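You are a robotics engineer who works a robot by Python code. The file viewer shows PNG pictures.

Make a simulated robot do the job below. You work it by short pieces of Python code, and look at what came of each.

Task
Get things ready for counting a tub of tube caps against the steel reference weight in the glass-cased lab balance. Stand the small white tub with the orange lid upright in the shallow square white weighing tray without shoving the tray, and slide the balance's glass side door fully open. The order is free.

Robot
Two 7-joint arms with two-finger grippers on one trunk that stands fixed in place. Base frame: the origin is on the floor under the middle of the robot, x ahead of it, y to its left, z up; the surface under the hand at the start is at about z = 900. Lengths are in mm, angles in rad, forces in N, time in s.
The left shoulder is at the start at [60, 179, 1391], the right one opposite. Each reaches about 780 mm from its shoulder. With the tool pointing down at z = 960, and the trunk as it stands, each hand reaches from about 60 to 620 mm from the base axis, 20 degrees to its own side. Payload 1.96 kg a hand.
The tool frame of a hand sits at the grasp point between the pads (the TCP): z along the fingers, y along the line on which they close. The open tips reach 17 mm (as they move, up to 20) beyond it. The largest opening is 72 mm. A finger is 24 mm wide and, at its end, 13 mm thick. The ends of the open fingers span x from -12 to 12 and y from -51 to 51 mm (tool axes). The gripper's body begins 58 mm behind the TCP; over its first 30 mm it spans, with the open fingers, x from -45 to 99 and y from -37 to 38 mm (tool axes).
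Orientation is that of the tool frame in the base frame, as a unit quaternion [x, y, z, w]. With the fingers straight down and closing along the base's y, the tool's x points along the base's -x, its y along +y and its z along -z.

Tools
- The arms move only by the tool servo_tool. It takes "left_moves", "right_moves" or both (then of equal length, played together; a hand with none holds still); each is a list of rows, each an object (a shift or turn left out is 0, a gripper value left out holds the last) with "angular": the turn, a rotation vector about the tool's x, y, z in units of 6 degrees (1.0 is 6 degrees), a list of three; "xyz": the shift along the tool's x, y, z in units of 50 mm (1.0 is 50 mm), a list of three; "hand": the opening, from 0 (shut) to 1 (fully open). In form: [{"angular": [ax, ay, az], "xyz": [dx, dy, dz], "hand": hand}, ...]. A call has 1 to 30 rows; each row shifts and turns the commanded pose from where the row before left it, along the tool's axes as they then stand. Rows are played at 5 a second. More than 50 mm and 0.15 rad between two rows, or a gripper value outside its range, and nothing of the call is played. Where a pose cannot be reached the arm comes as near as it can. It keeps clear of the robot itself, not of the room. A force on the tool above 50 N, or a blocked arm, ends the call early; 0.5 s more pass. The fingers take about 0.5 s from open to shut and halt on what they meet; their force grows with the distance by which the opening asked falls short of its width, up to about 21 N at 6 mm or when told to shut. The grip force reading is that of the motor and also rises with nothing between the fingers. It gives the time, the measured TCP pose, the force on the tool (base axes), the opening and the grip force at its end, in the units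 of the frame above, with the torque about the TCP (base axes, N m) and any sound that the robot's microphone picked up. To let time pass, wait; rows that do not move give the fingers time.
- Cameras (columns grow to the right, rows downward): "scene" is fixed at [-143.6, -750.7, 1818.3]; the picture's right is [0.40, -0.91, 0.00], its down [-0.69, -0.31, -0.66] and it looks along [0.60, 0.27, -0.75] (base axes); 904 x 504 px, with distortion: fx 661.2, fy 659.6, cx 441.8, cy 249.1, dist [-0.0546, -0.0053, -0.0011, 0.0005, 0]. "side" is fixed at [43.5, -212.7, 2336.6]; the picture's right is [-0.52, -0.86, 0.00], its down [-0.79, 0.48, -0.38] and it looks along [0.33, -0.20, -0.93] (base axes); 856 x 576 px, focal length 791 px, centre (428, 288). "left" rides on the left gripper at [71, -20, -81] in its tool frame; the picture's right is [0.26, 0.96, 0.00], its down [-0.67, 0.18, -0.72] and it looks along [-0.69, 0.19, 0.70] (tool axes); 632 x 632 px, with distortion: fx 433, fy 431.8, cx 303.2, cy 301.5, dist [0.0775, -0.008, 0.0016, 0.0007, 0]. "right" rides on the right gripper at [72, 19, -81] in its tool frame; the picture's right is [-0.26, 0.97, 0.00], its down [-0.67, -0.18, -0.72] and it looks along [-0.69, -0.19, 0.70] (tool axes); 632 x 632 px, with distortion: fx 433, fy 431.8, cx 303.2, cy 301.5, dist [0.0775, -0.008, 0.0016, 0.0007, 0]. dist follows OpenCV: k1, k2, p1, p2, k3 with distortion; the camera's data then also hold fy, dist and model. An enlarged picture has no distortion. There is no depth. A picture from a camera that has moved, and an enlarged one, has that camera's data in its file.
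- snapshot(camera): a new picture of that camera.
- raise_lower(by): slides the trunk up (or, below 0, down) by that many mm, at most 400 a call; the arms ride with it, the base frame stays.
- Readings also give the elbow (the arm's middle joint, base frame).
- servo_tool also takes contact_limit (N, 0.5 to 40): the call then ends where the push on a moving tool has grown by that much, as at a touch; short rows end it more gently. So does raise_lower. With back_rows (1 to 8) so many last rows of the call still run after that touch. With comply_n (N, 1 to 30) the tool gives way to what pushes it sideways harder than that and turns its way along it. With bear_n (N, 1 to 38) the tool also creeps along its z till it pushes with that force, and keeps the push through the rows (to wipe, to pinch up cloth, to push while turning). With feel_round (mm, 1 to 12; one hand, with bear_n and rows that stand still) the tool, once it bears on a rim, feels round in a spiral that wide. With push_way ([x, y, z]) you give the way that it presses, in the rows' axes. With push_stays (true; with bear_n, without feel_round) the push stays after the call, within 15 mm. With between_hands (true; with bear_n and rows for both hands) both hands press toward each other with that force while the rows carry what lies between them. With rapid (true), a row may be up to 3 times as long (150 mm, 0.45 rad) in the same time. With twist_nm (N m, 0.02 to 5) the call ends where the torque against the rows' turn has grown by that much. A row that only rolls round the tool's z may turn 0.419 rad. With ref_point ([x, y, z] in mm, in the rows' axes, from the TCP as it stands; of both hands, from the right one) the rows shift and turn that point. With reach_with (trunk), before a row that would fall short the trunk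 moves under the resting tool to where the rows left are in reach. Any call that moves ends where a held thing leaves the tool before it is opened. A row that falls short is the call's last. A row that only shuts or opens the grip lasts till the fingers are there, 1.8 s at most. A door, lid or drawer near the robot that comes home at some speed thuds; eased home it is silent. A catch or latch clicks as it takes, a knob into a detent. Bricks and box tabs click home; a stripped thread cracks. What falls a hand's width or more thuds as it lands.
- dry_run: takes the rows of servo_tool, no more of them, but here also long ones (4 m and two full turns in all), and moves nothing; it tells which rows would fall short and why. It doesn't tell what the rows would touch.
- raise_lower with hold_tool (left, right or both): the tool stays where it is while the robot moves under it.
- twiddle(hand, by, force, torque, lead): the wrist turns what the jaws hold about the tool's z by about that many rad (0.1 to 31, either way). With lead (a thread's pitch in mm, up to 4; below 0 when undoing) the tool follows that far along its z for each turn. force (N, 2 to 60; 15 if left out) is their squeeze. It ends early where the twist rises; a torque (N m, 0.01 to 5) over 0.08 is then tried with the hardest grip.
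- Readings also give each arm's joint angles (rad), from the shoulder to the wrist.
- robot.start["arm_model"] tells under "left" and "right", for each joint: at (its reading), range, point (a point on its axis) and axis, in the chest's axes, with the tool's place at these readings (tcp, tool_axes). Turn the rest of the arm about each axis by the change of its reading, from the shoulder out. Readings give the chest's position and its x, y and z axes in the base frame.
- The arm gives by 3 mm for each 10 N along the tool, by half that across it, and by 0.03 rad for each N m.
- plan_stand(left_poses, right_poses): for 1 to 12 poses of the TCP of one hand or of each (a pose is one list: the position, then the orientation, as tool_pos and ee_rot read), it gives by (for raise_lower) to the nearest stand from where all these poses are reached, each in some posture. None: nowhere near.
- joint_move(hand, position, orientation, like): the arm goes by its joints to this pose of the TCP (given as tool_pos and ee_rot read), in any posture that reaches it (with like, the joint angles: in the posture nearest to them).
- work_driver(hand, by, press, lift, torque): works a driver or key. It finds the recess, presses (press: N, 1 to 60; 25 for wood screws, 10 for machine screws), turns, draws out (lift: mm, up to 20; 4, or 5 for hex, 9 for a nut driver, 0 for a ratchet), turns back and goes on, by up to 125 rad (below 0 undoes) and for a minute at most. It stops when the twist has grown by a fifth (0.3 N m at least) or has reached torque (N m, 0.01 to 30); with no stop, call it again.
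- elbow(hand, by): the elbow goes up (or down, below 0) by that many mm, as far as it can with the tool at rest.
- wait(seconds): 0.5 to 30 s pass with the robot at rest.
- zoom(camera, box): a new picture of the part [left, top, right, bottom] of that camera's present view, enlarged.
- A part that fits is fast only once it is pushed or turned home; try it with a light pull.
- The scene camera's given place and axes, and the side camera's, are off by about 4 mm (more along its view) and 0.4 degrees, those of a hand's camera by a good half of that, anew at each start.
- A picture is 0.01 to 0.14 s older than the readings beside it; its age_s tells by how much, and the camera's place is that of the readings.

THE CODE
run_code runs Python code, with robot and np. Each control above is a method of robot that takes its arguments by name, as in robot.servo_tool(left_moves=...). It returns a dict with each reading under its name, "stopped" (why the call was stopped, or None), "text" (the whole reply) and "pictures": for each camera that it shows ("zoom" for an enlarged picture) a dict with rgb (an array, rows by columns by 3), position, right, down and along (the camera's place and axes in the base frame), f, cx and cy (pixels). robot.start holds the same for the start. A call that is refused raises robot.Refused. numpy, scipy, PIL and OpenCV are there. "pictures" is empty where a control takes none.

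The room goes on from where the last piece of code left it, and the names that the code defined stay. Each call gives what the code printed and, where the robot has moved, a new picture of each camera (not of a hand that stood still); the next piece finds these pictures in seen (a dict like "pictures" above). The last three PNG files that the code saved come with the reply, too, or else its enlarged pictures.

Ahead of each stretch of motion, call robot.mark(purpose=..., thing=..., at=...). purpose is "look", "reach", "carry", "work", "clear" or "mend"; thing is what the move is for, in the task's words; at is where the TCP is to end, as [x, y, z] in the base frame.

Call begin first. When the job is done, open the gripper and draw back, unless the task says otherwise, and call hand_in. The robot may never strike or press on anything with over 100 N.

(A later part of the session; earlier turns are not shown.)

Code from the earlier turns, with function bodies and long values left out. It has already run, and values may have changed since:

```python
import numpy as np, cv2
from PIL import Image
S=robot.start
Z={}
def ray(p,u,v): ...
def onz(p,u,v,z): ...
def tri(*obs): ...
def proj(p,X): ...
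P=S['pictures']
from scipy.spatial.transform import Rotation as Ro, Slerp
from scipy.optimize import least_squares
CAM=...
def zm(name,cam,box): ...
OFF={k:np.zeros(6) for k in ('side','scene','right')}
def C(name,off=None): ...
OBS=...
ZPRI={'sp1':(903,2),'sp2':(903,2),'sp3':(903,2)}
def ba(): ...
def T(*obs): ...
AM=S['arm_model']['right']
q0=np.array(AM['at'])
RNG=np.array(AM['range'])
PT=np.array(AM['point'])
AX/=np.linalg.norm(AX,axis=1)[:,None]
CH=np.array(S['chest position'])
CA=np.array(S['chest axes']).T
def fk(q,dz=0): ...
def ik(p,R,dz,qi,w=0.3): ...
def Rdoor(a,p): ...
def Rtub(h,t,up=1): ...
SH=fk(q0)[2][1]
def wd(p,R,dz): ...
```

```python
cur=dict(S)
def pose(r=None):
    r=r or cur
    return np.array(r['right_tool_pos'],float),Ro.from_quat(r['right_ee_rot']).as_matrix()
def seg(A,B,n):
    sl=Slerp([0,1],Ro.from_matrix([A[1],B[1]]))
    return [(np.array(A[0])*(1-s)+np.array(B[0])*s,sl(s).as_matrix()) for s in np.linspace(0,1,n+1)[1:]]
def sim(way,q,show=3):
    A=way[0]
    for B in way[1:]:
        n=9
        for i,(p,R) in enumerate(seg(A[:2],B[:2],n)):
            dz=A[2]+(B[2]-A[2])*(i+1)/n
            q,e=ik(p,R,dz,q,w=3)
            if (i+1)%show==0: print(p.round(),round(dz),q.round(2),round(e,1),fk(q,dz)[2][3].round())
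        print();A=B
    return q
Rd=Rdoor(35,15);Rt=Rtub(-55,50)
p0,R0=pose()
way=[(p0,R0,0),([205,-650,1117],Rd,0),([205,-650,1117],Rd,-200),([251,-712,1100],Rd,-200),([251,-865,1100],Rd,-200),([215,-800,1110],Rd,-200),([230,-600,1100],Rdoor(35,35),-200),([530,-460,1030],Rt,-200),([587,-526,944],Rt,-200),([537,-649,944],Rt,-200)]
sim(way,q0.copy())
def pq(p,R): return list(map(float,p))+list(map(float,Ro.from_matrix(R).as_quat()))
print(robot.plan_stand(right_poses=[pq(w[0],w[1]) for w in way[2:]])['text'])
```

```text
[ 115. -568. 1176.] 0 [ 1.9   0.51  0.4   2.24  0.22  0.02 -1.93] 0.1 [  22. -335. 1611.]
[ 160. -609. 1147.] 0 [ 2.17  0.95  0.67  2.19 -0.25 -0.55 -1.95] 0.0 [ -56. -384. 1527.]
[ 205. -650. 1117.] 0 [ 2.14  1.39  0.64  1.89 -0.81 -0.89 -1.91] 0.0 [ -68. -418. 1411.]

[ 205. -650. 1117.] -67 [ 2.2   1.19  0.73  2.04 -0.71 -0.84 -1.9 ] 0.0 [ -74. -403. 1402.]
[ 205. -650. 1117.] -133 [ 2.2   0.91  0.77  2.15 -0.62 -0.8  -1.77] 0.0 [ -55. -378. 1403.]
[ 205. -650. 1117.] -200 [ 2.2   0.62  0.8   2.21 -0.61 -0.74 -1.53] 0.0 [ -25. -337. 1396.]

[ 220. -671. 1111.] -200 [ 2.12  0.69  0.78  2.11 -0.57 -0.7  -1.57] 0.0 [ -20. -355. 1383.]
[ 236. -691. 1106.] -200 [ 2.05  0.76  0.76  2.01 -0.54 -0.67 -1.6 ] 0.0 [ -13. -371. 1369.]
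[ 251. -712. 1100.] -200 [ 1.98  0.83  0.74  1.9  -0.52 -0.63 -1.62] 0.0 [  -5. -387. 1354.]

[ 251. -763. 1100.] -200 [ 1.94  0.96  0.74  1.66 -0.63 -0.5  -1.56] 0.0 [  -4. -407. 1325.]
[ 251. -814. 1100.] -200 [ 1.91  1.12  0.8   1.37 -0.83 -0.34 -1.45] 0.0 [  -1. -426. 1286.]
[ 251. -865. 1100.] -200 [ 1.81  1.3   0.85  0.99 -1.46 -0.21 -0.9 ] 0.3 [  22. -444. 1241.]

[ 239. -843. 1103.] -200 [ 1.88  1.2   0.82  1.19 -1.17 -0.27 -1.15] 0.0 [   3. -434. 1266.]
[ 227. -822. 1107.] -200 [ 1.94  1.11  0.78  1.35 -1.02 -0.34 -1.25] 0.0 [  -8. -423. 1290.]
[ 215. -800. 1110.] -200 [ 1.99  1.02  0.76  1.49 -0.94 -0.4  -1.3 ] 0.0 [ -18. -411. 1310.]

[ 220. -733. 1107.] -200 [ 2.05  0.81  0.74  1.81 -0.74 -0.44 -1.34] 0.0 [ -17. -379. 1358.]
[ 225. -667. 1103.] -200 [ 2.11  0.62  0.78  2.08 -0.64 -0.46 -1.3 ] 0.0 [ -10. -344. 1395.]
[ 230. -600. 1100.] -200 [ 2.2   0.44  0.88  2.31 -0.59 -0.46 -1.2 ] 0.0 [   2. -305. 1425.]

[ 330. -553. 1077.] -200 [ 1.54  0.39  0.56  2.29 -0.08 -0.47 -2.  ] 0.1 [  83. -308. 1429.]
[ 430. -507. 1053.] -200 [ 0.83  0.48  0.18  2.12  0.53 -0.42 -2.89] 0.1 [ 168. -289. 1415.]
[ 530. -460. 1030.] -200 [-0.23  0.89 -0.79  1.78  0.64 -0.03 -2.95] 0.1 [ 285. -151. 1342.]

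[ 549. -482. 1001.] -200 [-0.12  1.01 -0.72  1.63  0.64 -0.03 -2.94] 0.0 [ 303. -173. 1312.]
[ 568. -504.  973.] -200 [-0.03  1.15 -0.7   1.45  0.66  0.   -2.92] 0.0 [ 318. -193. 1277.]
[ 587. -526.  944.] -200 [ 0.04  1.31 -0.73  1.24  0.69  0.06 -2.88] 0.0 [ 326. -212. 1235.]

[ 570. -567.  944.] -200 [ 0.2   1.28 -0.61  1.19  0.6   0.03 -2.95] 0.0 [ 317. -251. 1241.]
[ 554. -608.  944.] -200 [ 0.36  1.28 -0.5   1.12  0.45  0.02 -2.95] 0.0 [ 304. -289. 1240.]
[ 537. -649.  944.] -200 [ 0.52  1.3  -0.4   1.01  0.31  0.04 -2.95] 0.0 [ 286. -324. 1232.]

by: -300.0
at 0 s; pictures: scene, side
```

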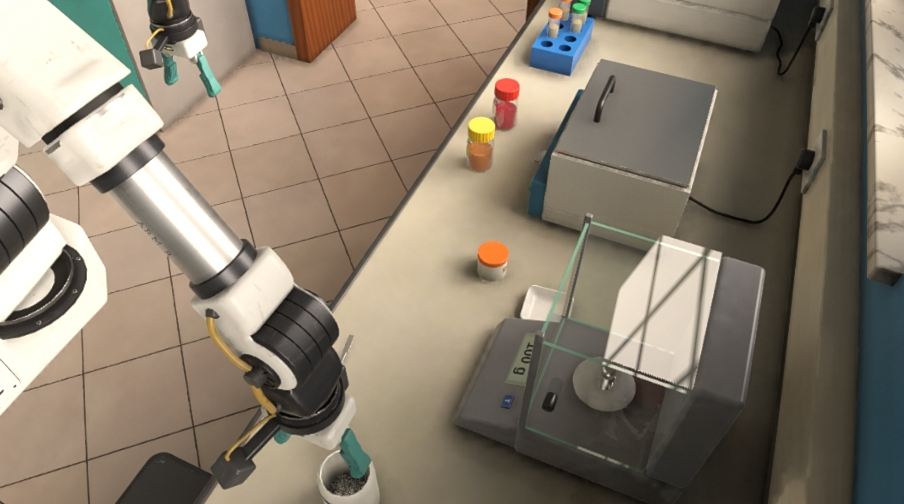

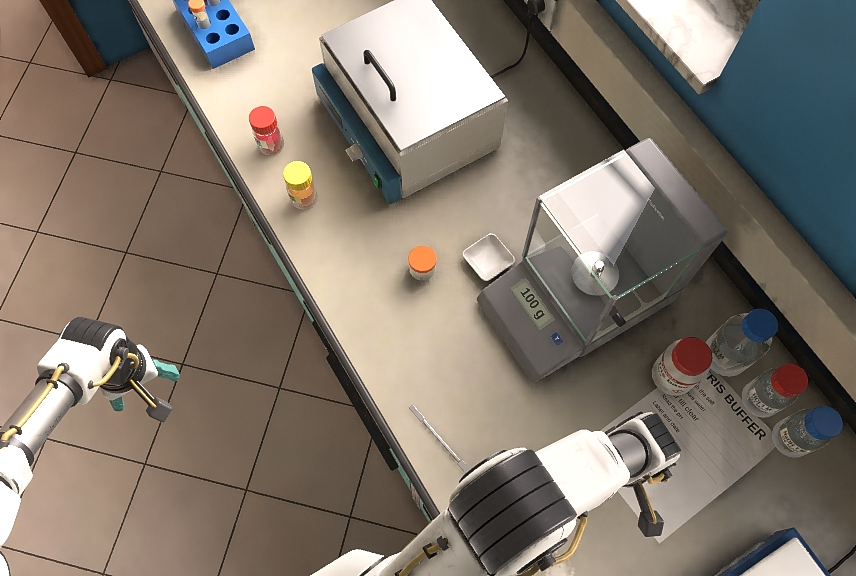

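```python
def ik3(p,R,dz,q3,qi):
    def f(x):
        q=np.insert(x,2,q3);pp,RR,_=fk(q,dz)
        return np.r_[pp-p,200*Ro.from_matrix(R.T@RR).as_rotvec()]
    s=least_squares(f,np.delete(qi,2),max_nfev=40);return np.insert(s.x,2,q3),np.linalg.norm(s.fun)
qi=np.array([.7,1.2,0,1.,0.,.4,-2.9])
for dz in (-250,-300):
  for h in (-55,-65,-75):
    for t in (38,45):
      for q3 in (0,-.3):
        o=[ik3(np.array(p),Rtub(h,t),dz,q3,qi) for p in ([587,-526,944],[537,-649,944])]
        print(dz,h,t,q3,o[0][0].round(2),round(o[0][1]),o[1][0].round(2),round(o[1][1]))
```

```text
-250 -55 38 0 [ 0.5   1.04  0.    1.15 -0.71  0.43 -2.11] 0 [ 0.74  1.19  0.    0.87 -0.31  0.45 -2.68] 0
-250 -55 38 -0.3 [ 0.33  1.07 -0.3   1.15 -0.2   0.37 -2.41] 0 [ 0.61  1.21 -0.3   0.87  0.18  0.44 -2.94] 0
-250 -55 45 0 [ 0.49  1.02  0.    1.25 -1.17  0.36 -1.64] 0 [ 0.73  1.14  0.    1.02 -0.65  0.26 -2.34] 0
-250 -55 45 -0.3 [ 0.3   1.05 -0.3   1.25 -0.68  0.24 -1.93] 0 [ 0.58  1.16 -0.3   1.02  0.08  0.23 -2.84] 0
-250 -65 38 0 [ 0.47  1.09  0.    1.06 -0.77  0.58 -1.91] 0 [ 0.71  1.23  0.    0.79 -0.5   0.56 -2.36] 0
-250 -65 38 -0.3 [ 0.31  1.11 -0.3   1.06 -0.35  0.51 -2.11] 0 [ 0.58  1.25 -0.3   0.79 -0.07  0.53 -2.55] 0
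-250 -65 45 0 [ 0.45  1.07  0.    1.16 -1.1   0.53 -1.58] 0 [ 0.69  1.18  0.    0.95 -0.85  0.41 -2.01] 0
-250 -65 45 -0.3 [ 0.27  1.09 -0.3   1.16 -0.71  0.42 -1.76] 0 [ 0.55  1.2  -0.3   0.95 -0.35  0.35 -2.28] 0
-250 -75 38 0 [ 0.44  1.16  0.    0.93 -0.77  0.74 -1.77] 0 [ 0.68  1.31  0.    0.64 -0.59  0.72 -2.15] 0
-250 -75 38 -0.3 [ 0.3   1.18 -0.3   0.93 -0.4   0.68 -1.92] 0 [ 0.58  1.32 -0.3   0.64 -0.22  0.68 -2.27] 0
-250 -75 45 0 [ 0.42  1.14  0.    1.02 -1.02  0.7  -1.53] 0 [ 0.66  1.25  0.    0.82 -0.87  0.59 -1.87] 0
-250 -75 45 -0.3 [ 0.26  1.16 -0.3   1.02 -0.66  0.61 -1.67] 0 [ 0.53  1.26 -0.3   0.82 -0.48  0.53 -2.02] 0
-300 -55 38 0 [ 0.5   0.94  0.    1.17 -0.6   0.5  -2.23] 0 [ 0.74  1.09  0.    0.89 -0.27  0.53 -2.73] 0
-300 -55 38 -0.3 [ 0.33  0.96 -0.3   1.17 -0.17  0.45 -2.48] 0 [ 0.6   1.11 -0.3   0.89  0.16  0.52 -2.95] 0
-300 -55 45 0 [ 0.49  0.91  0.    1.28 -0.98  0.4  -1.85] 0 [ 0.73  1.03  0.    1.05 -0.51  0.33 -2.49] 0
-300 -55 45 -0.3 [ 0.3   0.93 -0.3   1.28 -0.52  0.31 -2.13] 0 [ 0.57  1.05 -0.3   1.05  0.08  0.3  -2.87] 0
-300 -65 38 0 [ 0.47  0.99  0.    1.08 -0.69  0.64 -2.01] 0 [ 0.71  1.13  0.    0.82 -0.45  0.63 -2.42] 0
-300 -65 38 -0.3 [ 0.31  1.01 -0.3   1.08 -0.32  0.58 -2.19] 0 [ 0.58  1.15 -0.3   0.82 -0.06  0.6  -2.59] 0
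-300 -65 45 0 [ 0.45  0.96  0.    1.19 -0.98  0.57 -1.71] 0 [ 0.69  1.07  0.    0.98 -0.74  0.47 -2.14] 0
-300 -65 45 -0.3 [ 0.27  0.98 -0.3   1.19 -0.62  0.47 -1.89] 0 [ 0.54  1.09 -0.3   0.98 -0.28  0.41 -2.38] 0
-300 -75 38 0 [ 0.44  1.06  0.    0.95 -0.71  0.8  -1.85] 0 [ 0.68  1.2   0.    0.68 -0.55  0.78 -2.21] 0
-300 -75 38 -0.3 [ 0.3   1.07 -0.3   0.95 -0.38  0.74 -1.99] 0 [ 0.57  1.22 -0.3   0.68 -0.19  0.74 -2.32] 0
-300 -75 45 0 [ 0.42  1.03  0.    1.05 -0.94  0.75 -1.63] 0 [ 0.66  1.14  0.    0.86 -0.8   0.64 -1.96] 0
-300 -75 45 -0.3 [ 0.26  1.05 -0.3   1.05 -0.61  0.66 -1.76] 0 [ 0.53  1.15 -0.3   0.86 -0.42  0.58 -2.11] 0
at 0 s; pictures: none, as the robot has not moved
```

```python
def rows_of(poses,start=None,hands=None):
    p,R=start or pose();out=[]
    for i,(pn,Rn) in enumerate(poses):
        r={'xyz':[float(v) for v in R.T@(np.array(pn)-p)/50],'angular':[float(v) for v in np.degrees(Ro.from_matrix(R.T@Rn).as_rotvec())/6]}
        if hands is not None and hands[i] is not None: r['hand']=float(hands[i])
        out.append(r);p,R=np.array(pn,float),Rn
    return out
def ease(n,k=2):
    w=np.array([min(1,(i+1)/(k+1),(n-i)/(k+1)) for i in range(n)]);return np.minimum(np.cumsum(w)/w.sum(),1)
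def line(A,B,n,k=2):
    sl=Slerp([0,1],Ro.from_matrix([A[1],B[1]]))
    return [(np.array(A[0])*(1-s)+np.array(B[0])*s,sl(s).as_matrix()) for s in ease(n,k)]
def show(r):
    global cur
    cur={**cur,**r}
    print('stopped:',r['stopped'])
    print('\n'.join(l for l in r['text'].split('\n') if not l.startswith('left_')))
Rd=Rdoor(35,15)
G=np.array([251,-712.5,1100.])
pre=G-80*Rd[:,2];print(pre)
n=13
rows=rows_of(line(pose(),(pre,Rd),n),hands=list(1-0.45*ease(n)))
print(max(np.linalg.norm(r['angular'])*np.radians(6) for r in rows))
dr=robot.dry_run(right_moves=rows);print(dr['text'],dr.keys())
```

```text
[ 205.114 -649.201 1116.961]
0.12979981747907965
every row is in reach dict_keys(['stopped', 'text', 'every row is in reach', 'pictures'])
at 0 s; pictures: scene, side
```

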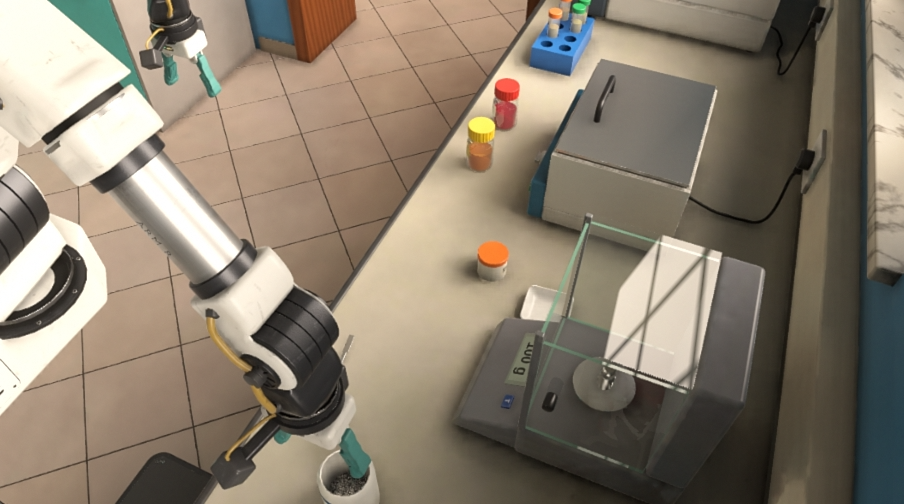

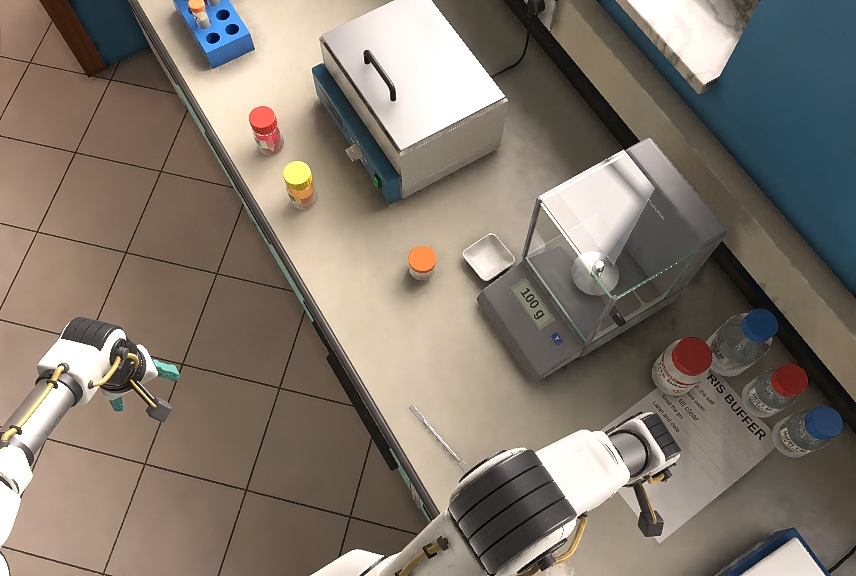

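```python
robot.mark(purpose='reach',thing="balance's glass side door",at=[float(v) for v in G])
r=robot.servo_tool(right_moves=rows);show(r)
Z['h1']=r['pictures']['right'];CAM['h1']='right'
uv=proj(C('h1'),[262,-712.5,1100.])[0];print(uv)
zm('h1a','right',[int(uv[0]-70),int(uv[1]-70),int(uv[0]+70),int(uv[1]+70)])
```

```text
stopped: None
clock: 4.2
right_tool_pos: [203.3, -647.6, 1118.2]
right_ee_rot: [-0.183, 0.755, -0.582, 0.241]
right_ft_force: [0.0, -0.3, -0.1]
right_torque: [-0.01, 0.05, 0.0]
right_opening: 39.2
right_grip_force: 0.0
right_joint angles: [2.082, 1.337, 0.572, 1.904, -0.801, -0.958, -1.841]
right_elbow: [-55.7, -423.9, 1427.9]
right joints allow a turn about the tool's z of: [4.887, -2.793]
trunk travel left (down, up): [-936.0, 54.0]
chest position: [1.5, -2.6, 1391.7]
chest axes: [[1.0, 0.0, -0.001], [0.0, 1.0, 0.0016], [0.001, -0.0016, 1.0]]
Traceback (most recent call last):
  File "code12", line 4, in <module>
    Z['h1']=r['pictures']['right'];CAM['h1']='right'
            ~~~~~~~~~~~~~^^^^^^^^^
KeyError: 'right'
at 4 s; pictures: scene, right, side
```

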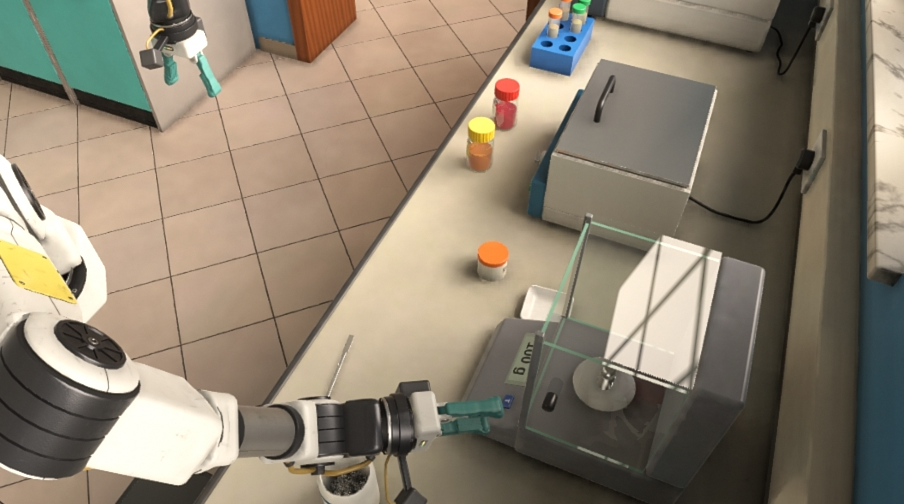

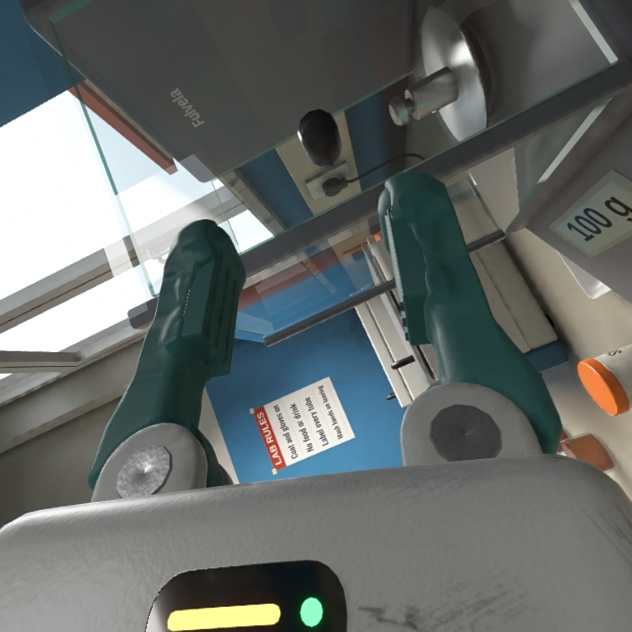

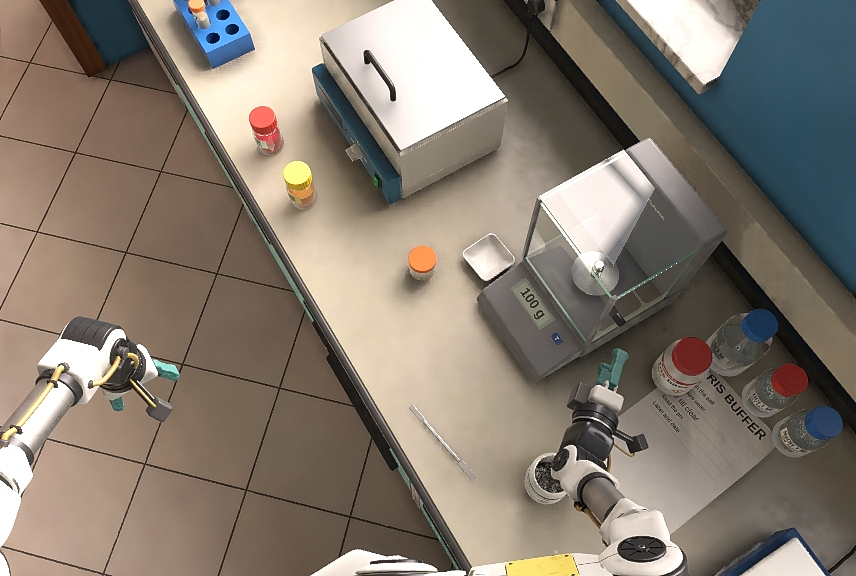

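```python
Z['h1']=seen['right'];CAM['h1']='right'
uv=proj(C('h1'),[[252.5,-712.5,1100.],[273.5,-712.5,1100.]]);print(uv)
zm('h1a','right',[258,78,378,198])
zm('s1','side',[520,300,700,460])
zm('h1b','right',[452,140,632,440])
```

```text
[[308.564 134.499]
 [318.316 159.404]]
at 4 s; pictures: h1a.png, s1.png, h1b.png
```

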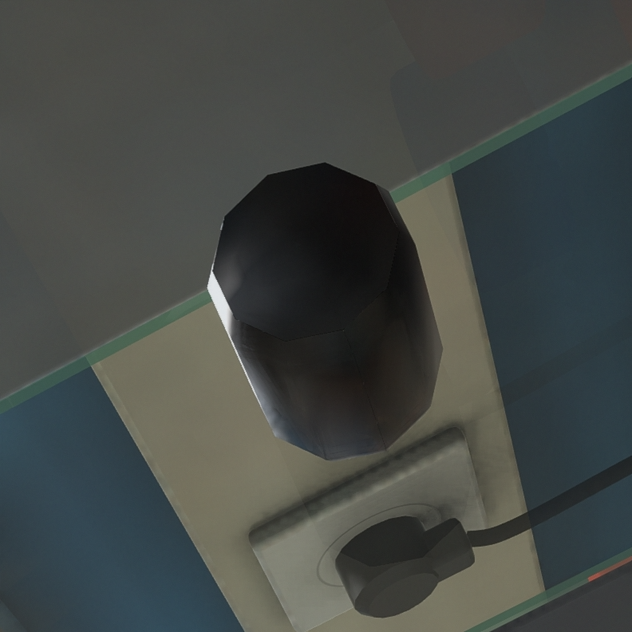

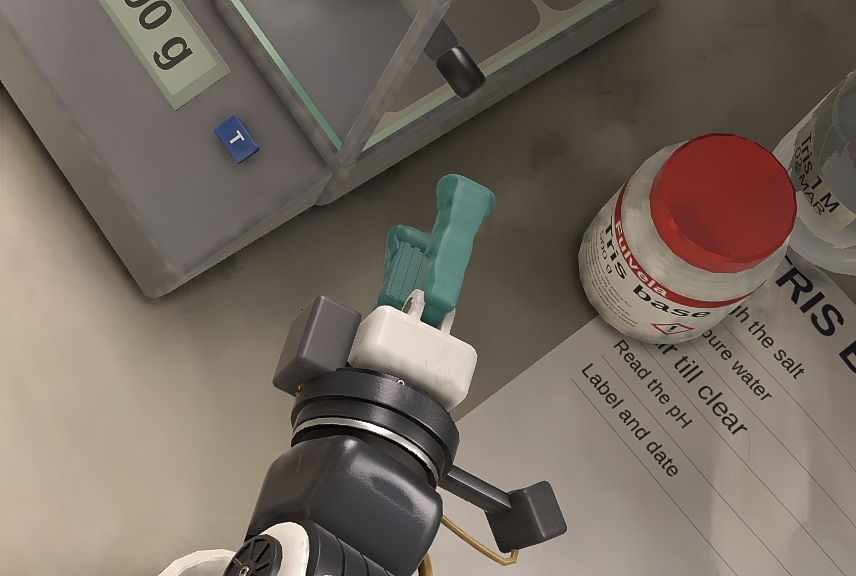

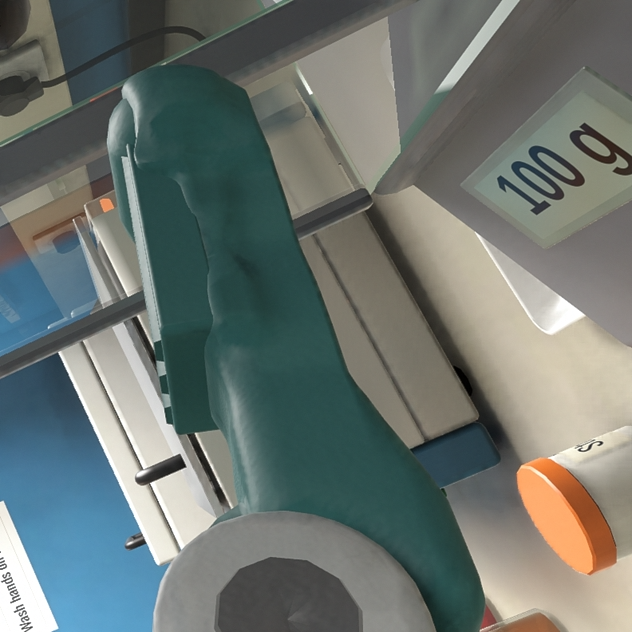

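```python
zm('c1','scene',[370,360,590,484])
zm('h1c','right',[110,250,290,430])
```

```text
at 4 s; pictures: c1.png, h1c.png
```

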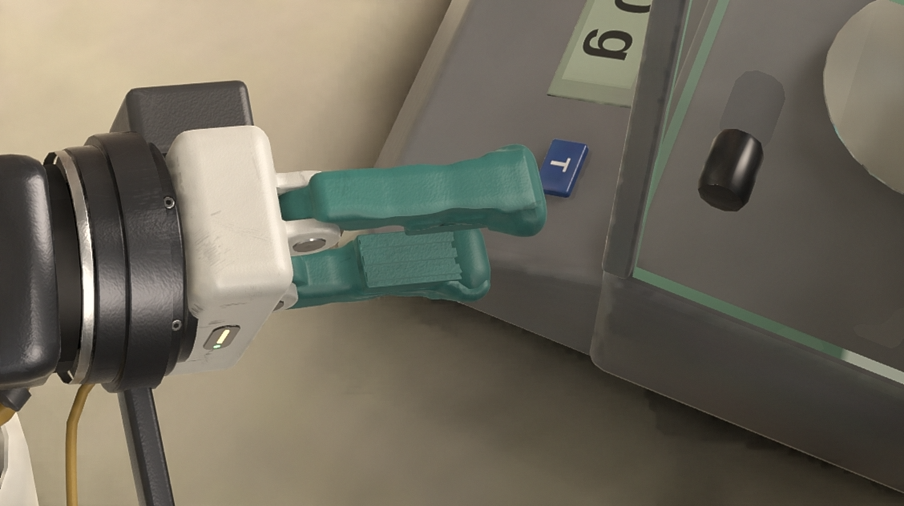

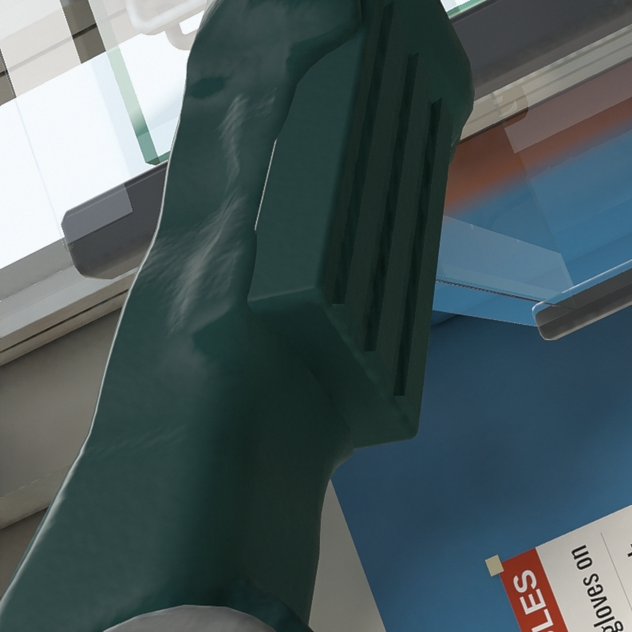

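```python
OBS['pegtip']=[('f',388,315),('k',603,468),('h1a',305,251)]
OBS['pegc']=[('f',365,288),('k',616,431),('h1a',324,311)]
OBS['lcd1'].append(('h1b',545,248));OBS['lcd3'].append(('h1b',461,184));OBS['lcd4'].append(('h1b',583,69))
OBS['lid'].append(('h1b',555,519))
OBS['post2'].append(('h1c',538,321))
ba()
p,R=pose()
def intool(X): return (R.T@(np.array(X)-p)).round(1)
print('cam in tool',intool(Z['h1']['position']))
for nm,o in dict(block=[('s1',322,297),('c1',244,84)],blockb=[('s1',291,331),('c1',130,92)],tipA=[('s1',447,176),('c1',524,147)],tipB=[('s1',493,197),('c1',533,208)]).items():
    X,res=T(*o);print(nm,X,res,intool(X))
print('root',T(('f',343,259),('k',629,393),('h1a',343,370)))
print('door bottom front',T(('f',205,415),('e',281,376),('h1',616,60)))
print('door top rear',T(('b',638,266),('c',571,316),('h1',50,19)))
```

```text
side [ 1.103 -1.725  3.591 -0.154 -0.115  0.083]
scene [ 0.193 -0.07  -1.62   0.446  0.108  0.087]
right [-2.025  0.744  2.463 -0.04   0.02  -0.214]
T (array([ 318.6, -653.6,  964.8]), [0.1, 0.2, 0.2])
lcd1 (array([ 447.5, -635.8,  954.5]), [0.5, 0.2, 0.3, 0.1])
lcd2 (array([ 348.5, -635.5,  955. ]), [0.1, 0.2, 0.2])
lcd3 (array([ 447.4, -667.8,  967.5]), [0.2, 0.5, 0.4])
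lcd4 (array([ 347.5, -667.2,  969.1]), [0.4, 0.3, 0.1])
sp1 (array([ 361.7, -365.6,  902.4]), [0.2, 0.2])
sp2 (array([ 328.1, -371.7,  902.5]), [0.1, 0.1])
sp3 (array([ 229.1, -389.1,  902.3]), [0.1, 0.1])
lid (array([ 587.8, -527.6,  949.9]), [0.3, 0.2, 0.9, 0.6])
post (array([ 277.9, -684.8, 1210.6]), [0.0, 0.0])
post2 (array([ 478.7, -685. , 1209.6]), [0.9, 0.4, 0.6])
bath1 (array([ 742.6, -576.4, 1082.7]), [0.5, 0.5])
bath2 (array([ 741.8, -803.8, 1084.4]), [0.0, 0.0])
ylid (array([ 845.8, -400.9, 1004.8]), [0.5, 0.5])
rlid (array([ 997.3, -401.1, 1003.3]), [0.2, 0.2])
pegtip (array([ 254.6, -714.9, 1098.4]), [0.6, 0.2, 0.5])
pegc (array([ 264.3, -714.8, 1098.3]), [0.1, 0.1, 0.2])
cam in tool [ 72.3  19.3 -82.5]
block [ 203.3 -581.6 1152.6] [0.3, 0.3] [-41.9 -16.4 -59.3]
blockb [ 192.  -556.9 1156.4] [6.1, 6.1] [-47.  -13.8 -86.1]
tipA [ 220.  -661.3 1147. ] [0.1, 0.1] [-10.4 -31.3  14.5]
tipB [ 201.2 -670.9 1151.4] [0.1, 0.1] [  9.7 -38.1  10.3]
root (array([ 274.5, -714.8, 1098.4]), [0.4, 0.3, 0.6])
door bottom front (array([ 276.1, -691.4,  988.7]), [0.5, 0.3, 0.5])
door top rear (array([ 277.5, -853.9, 1196.8]), [1.8, 1.3, 0.9])
at 4 s; pictures: none, as the robot has not moved
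```

```python
G=np.array([251.5,-713.5,1098.7])
robot.mark(purpose='reach',thing="balance's glass side door",at=[float(v) for v in G])
r=robot.raise_lower(by=-250,hold_tool='right');show(r)
p,R=pose()
print(np.degrees(Ro.from_matrix(R.T@Rd).as_rotvec()))
print(robot.dry_run(right_moves=rows_of([(G,Rd),(G+[0,-80,0],Rd),(G+[0,-150,0],Rd),(G+[0,-175,0],Rd)]))['text'])
```

```text
stopped: None
clock: 8.3
right_tool_pos: [202.9, -647.4, 1118.4]
right_ee_rot: [-0.183, 0.755, -0.582, 0.241]
right_ft_force: [-0.4, 0.4, -0.4]
right_torque: [0.01, 0.03, 0.02]
right_opening: 39.2
right_grip_force: 0.1
right_joint angles: [2.272, 0.412, 0.866, 2.232, -0.677, -0.672, -1.299]
right_elbow: [-2.8, -292.6, 1381.2]
trunk travel left (down, up): [-686.0, 304.0]
chest position: [0.9, -1.4, 1141.6]
chest axes: [[1.0, 0.0, -0.0012], [0.0, 1.0, 0.0013], [0.0012, -0.0013, 1.0]]
[-0.284  0.222 -0.094]
every row is in reach
at 8 s; pictures: scene, left, side
```

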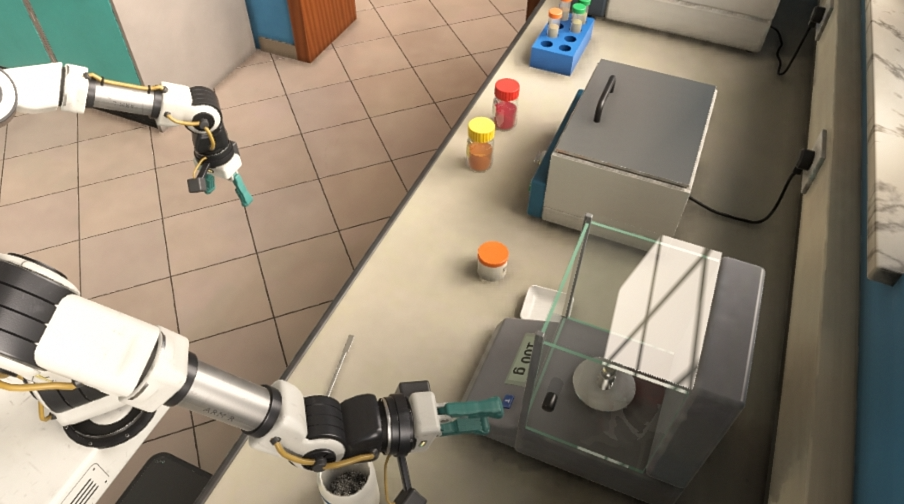

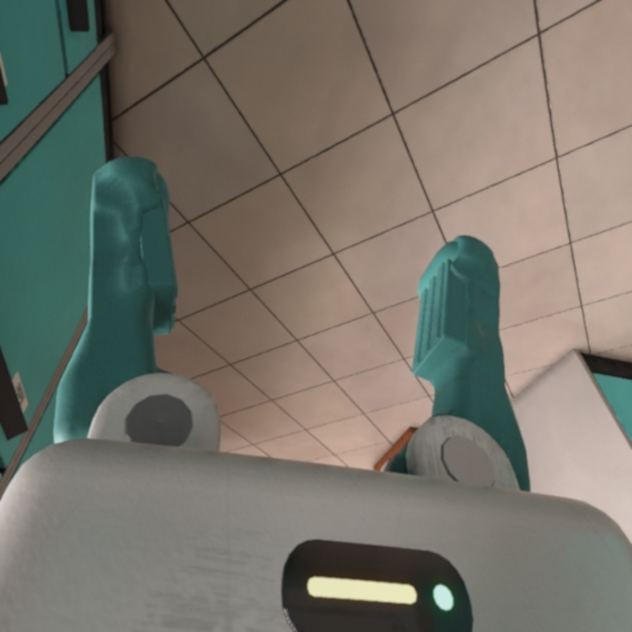

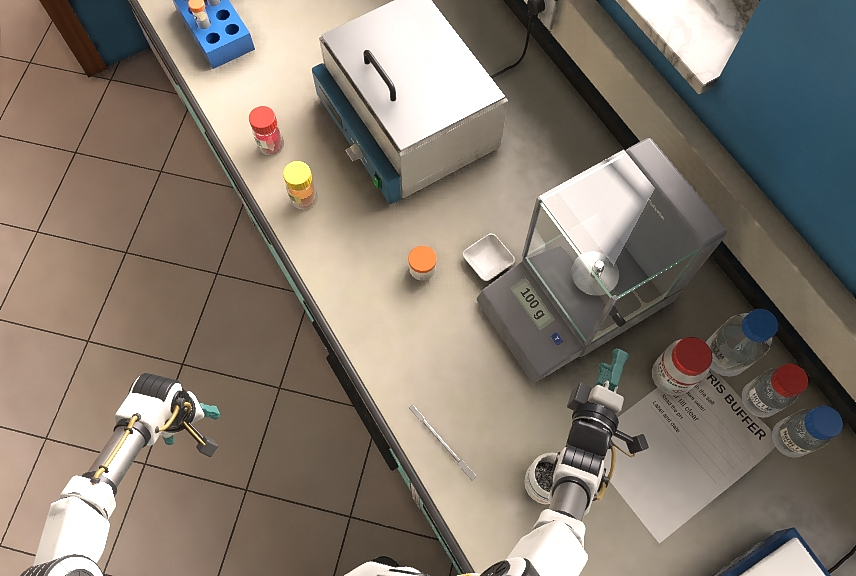

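```python
G1=G-1.0*Rd[:,2]
r=robot.servo_tool(right_moves=rows_of(line(pose(),(G1,Rd),7,k=3)));show(r)
Z['h2']=robot.snapshot(camera='right')['pictures']['right'];CAM['h2']='right'
zm('h2a','right',[180,150,460,430])
zm('s2','side',[560,280,700,374])
zm('c2','scene',[480,360,630,444])
```

```text
stopped: None
clock: 10.1
right_tool_pos: [250.0, -713.4, 1098.8]
right_ee_rot: [-0.182, 0.759, -0.578, 0.239]
right_ft_force: [0.4, 0.1, 0.3]
right_torque: [0.01, 0.02, 0.02]
right_opening: 39.2
right_grip_force: 0.0
right_joint angles: [1.871, 0.604, 0.595, 1.922, -0.576, -0.597, -1.347]
right_elbow: [22.7, -352.1, 1347.0]
right joints allow a turn about the tool's z of: [5.061, -3.665]
trunk travel left (down, up): [-686.0, 304.0]
chest position: [1.2, -1.9, 1141.3]
chest axes: [[1.0, 0.0, -0.0014], [0.0, 1.0, 0.0017], [0.0014, -0.0017, 1.0]]
at 10 s; pictures: scene, right, side, h2a.png, s2.png, c2.png
```

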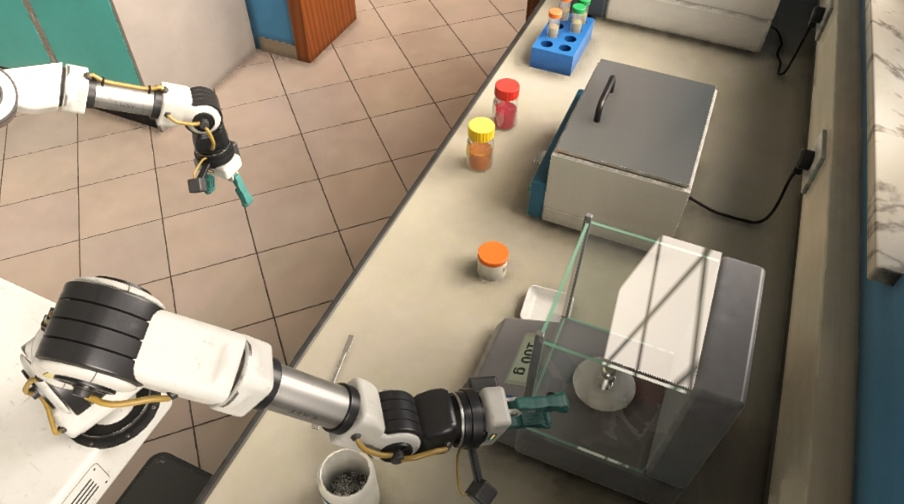

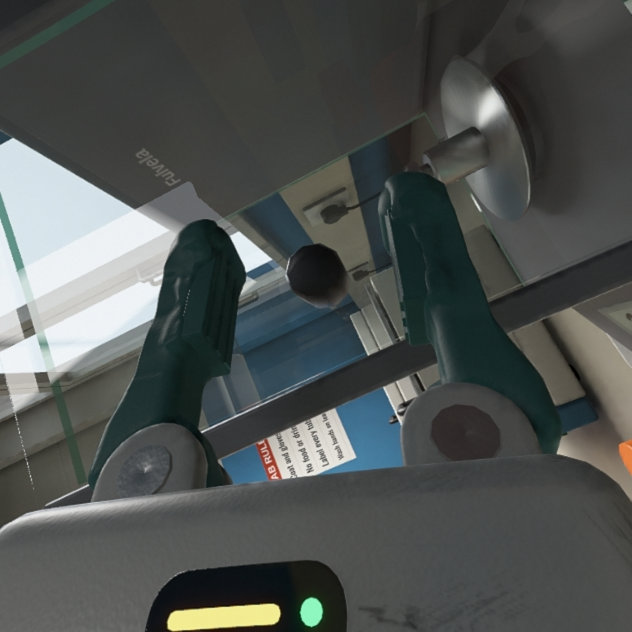

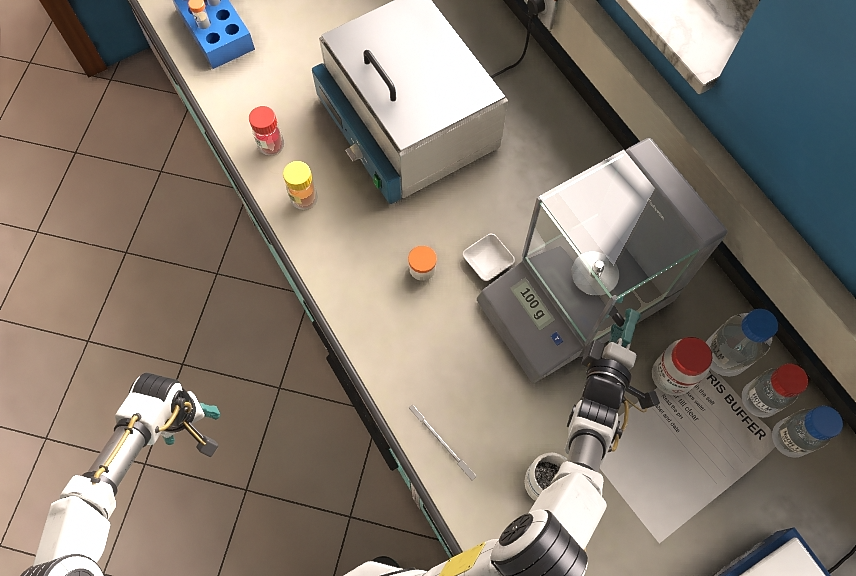

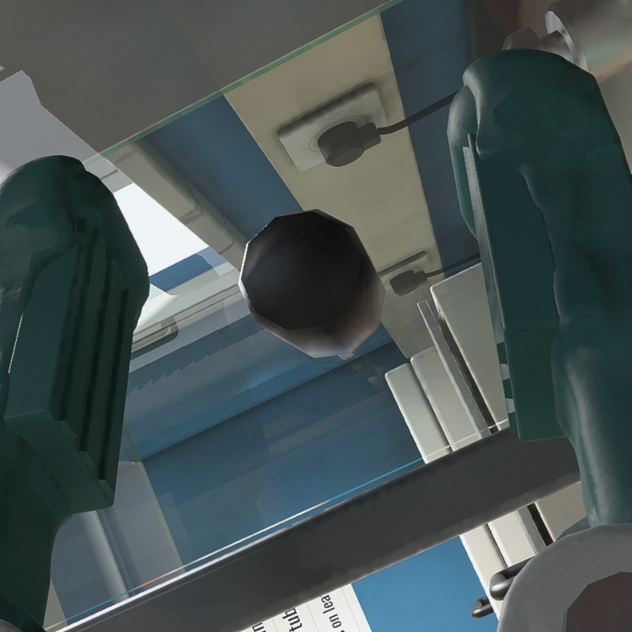

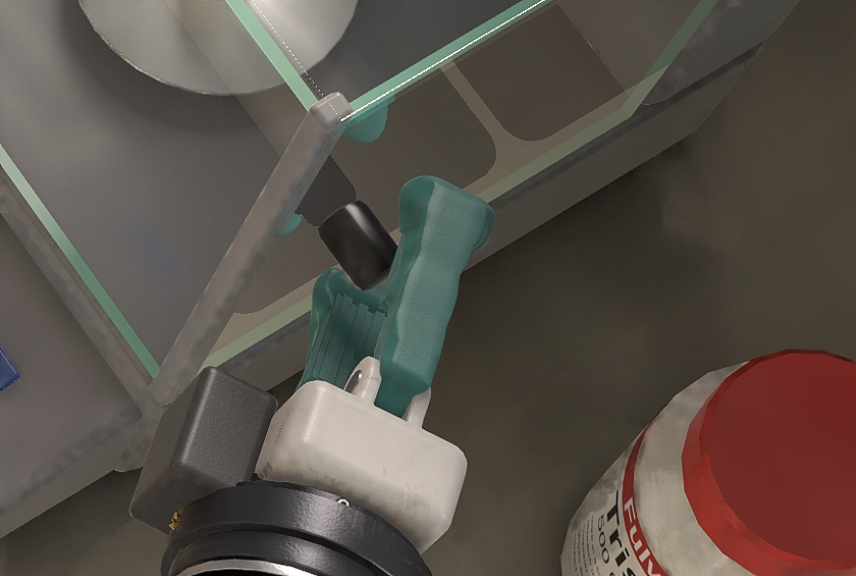

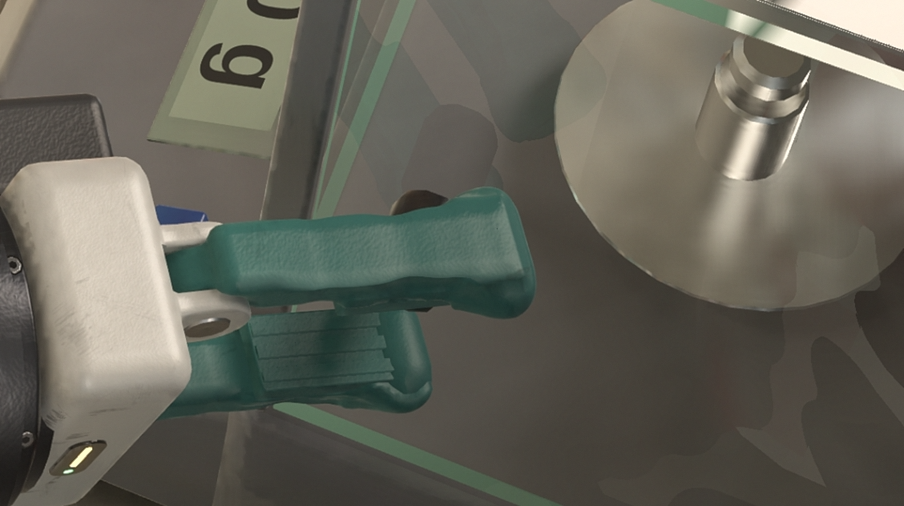

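```python
p,R=pose()
print('peg in tool',intool(T(('f',388,315),('k',603,468),('h2a',302,270))[0]))
rows=rows_of([(p+[3,-1,0],R),(p+[3,-1,0],R),(p+[3,-1,0],R)],hands=[0.4,0.0,0.0])
r=robot.servo_tool(right_moves=rows);show(r)
zm('h3a','right',[180,150,460,430]);
```

```text
peg in tool [-2.6 -0.6  3.8]
stopped: None
clock: 11.2
right_tool_pos: [253.3, -714.1, 1098.0]
right_ee_rot: [-0.183, 0.759, -0.578, 0.237]
right_ft_force: [-0.1, 0.1, -0.7]
right_mean force: [0.12, -0.31, 0.14]
right_torque: [-0.03, 0.03, 0.02]
right_opening: 14.0
right_grip_force: 21.2
right_joint angles: [1.861, 0.607, 0.592, 1.915, -0.567, -0.592, -1.354]
right_elbow: [27.6, -353.6, 1347.3]
right joints allow a turn about the tool's z of: [5.061, -3.665]
trunk travel left (down, up): [-686.0, 304.0]
chest position: [1.1, -3.5, 1141.5]
chest axes: [[1.0, 0.0, -0.0015], [0.0, 1.0, 0.0018], [0.0015, -0.0018, 1.0]]
at 11 s; pictures: scene, right, side, h3a.png
```

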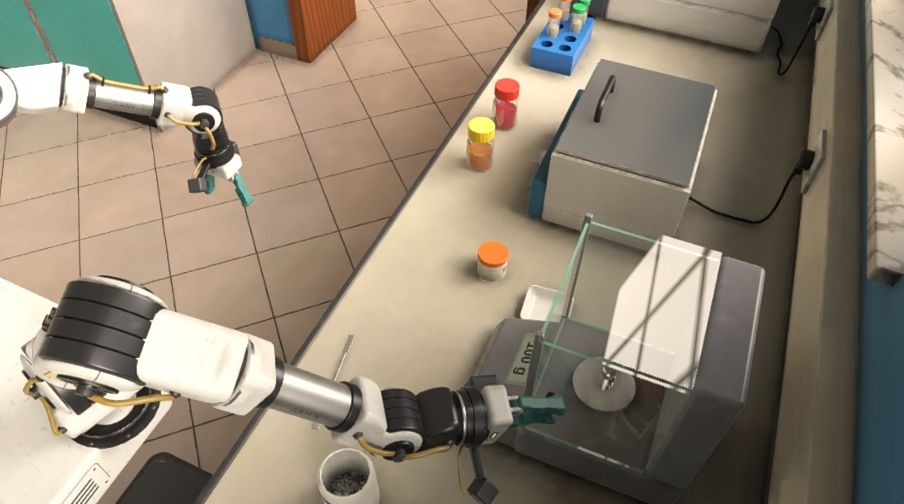

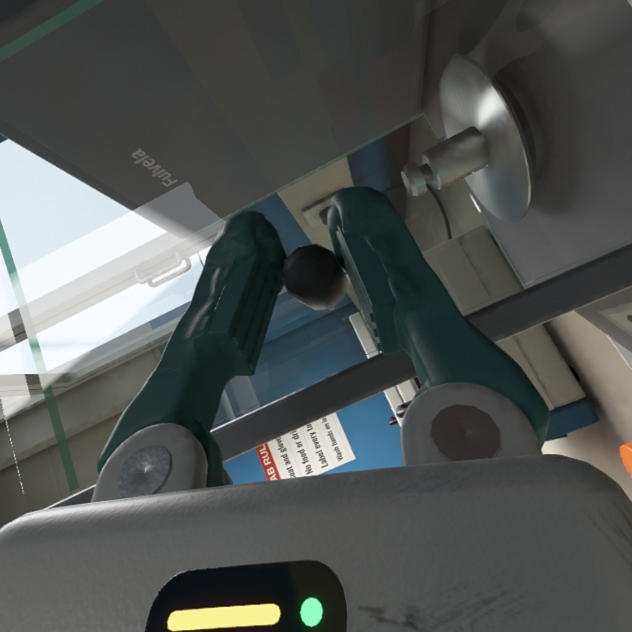

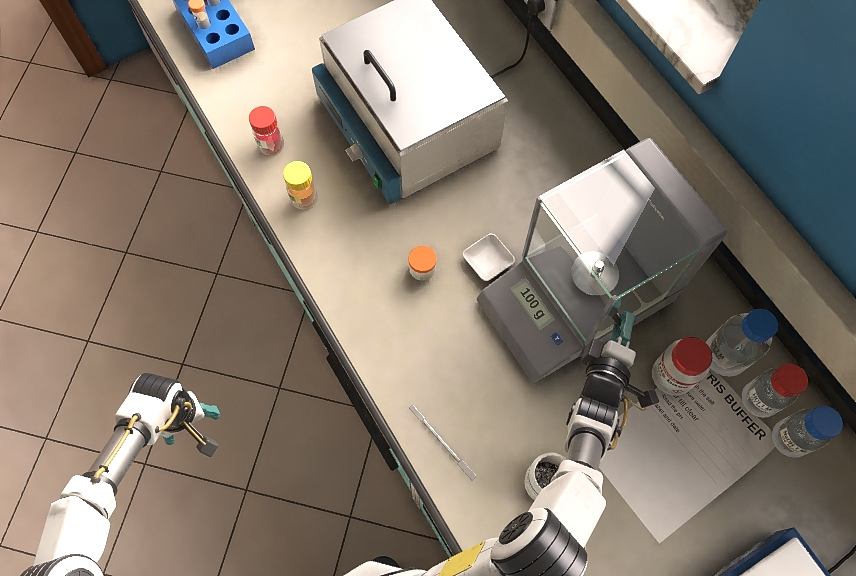

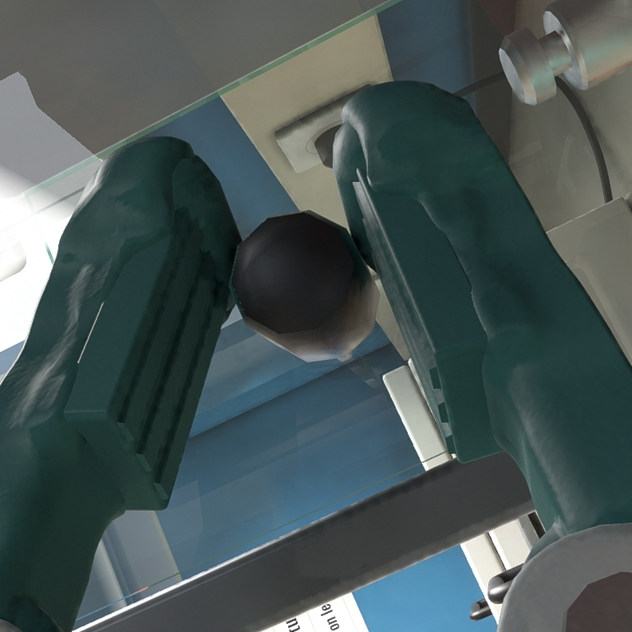

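```python
p,R=pose();pg=p.copy()
robot.mark(purpose='work',thing="balance's glass side door",at=[float(v) for v in p+[0,-140,0]])
def steps(dirv,ls):
    p,R=pose();dl=R.T@np.array(dirv,float)
    return [{'xyz':[float(v) for v in dl*l/50]} for l in ls]
r=robot.servo_tool(right_moves=steps([0,-1,0],[2,4]+[10]*8+[4,3]+[2]*18),contact_limit=6);show(r)
print(pose()[0]-pg)
zm('c3','scene',[480,260,830,504]);
```

```text
stopped: stopped in row 22 (right hand): the force on the tool changed by as much as was asked; the commanded pose now lies on the row's line, as far along as the tool got
clock: 17.8
right_tool_pos: [253.4, -822.8, 1097.4]
right_ee_rot: [-0.182, 0.759, -0.578, 0.237]
right_ft_force: [0.9, -0.5, 0.6]
right_torque: [-0.03, -0.01, 0.0]
right_opening: 11.7
right_grip_force: 21.2
right_joint angles: [1.829, 0.969, 0.675, 1.344, -0.963, -0.319, -1.126]
right_elbow: [17.1, -414.7, 1272.4]
right joints allow a turn about the tool's z of: [6.283, -3.84]
trunk travel left (down, up): [-687.0, 303.0]
chest position: [0.8, -1.7, 1141.3]
chest axes: [[1.0, 0.0001, -0.0014], [-0.0001, 1.0, 0.0021], [0.0014, -0.0021, 1.0]]
stopped in row 22 (right hand): the force on the tool changed by as much as was asked; the commanded pose now lies on the row's line, as far along as the tool got
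[   0.1 -108.7   -0.6]
at 18 s; pictures: scene, right, side, c3.png
```

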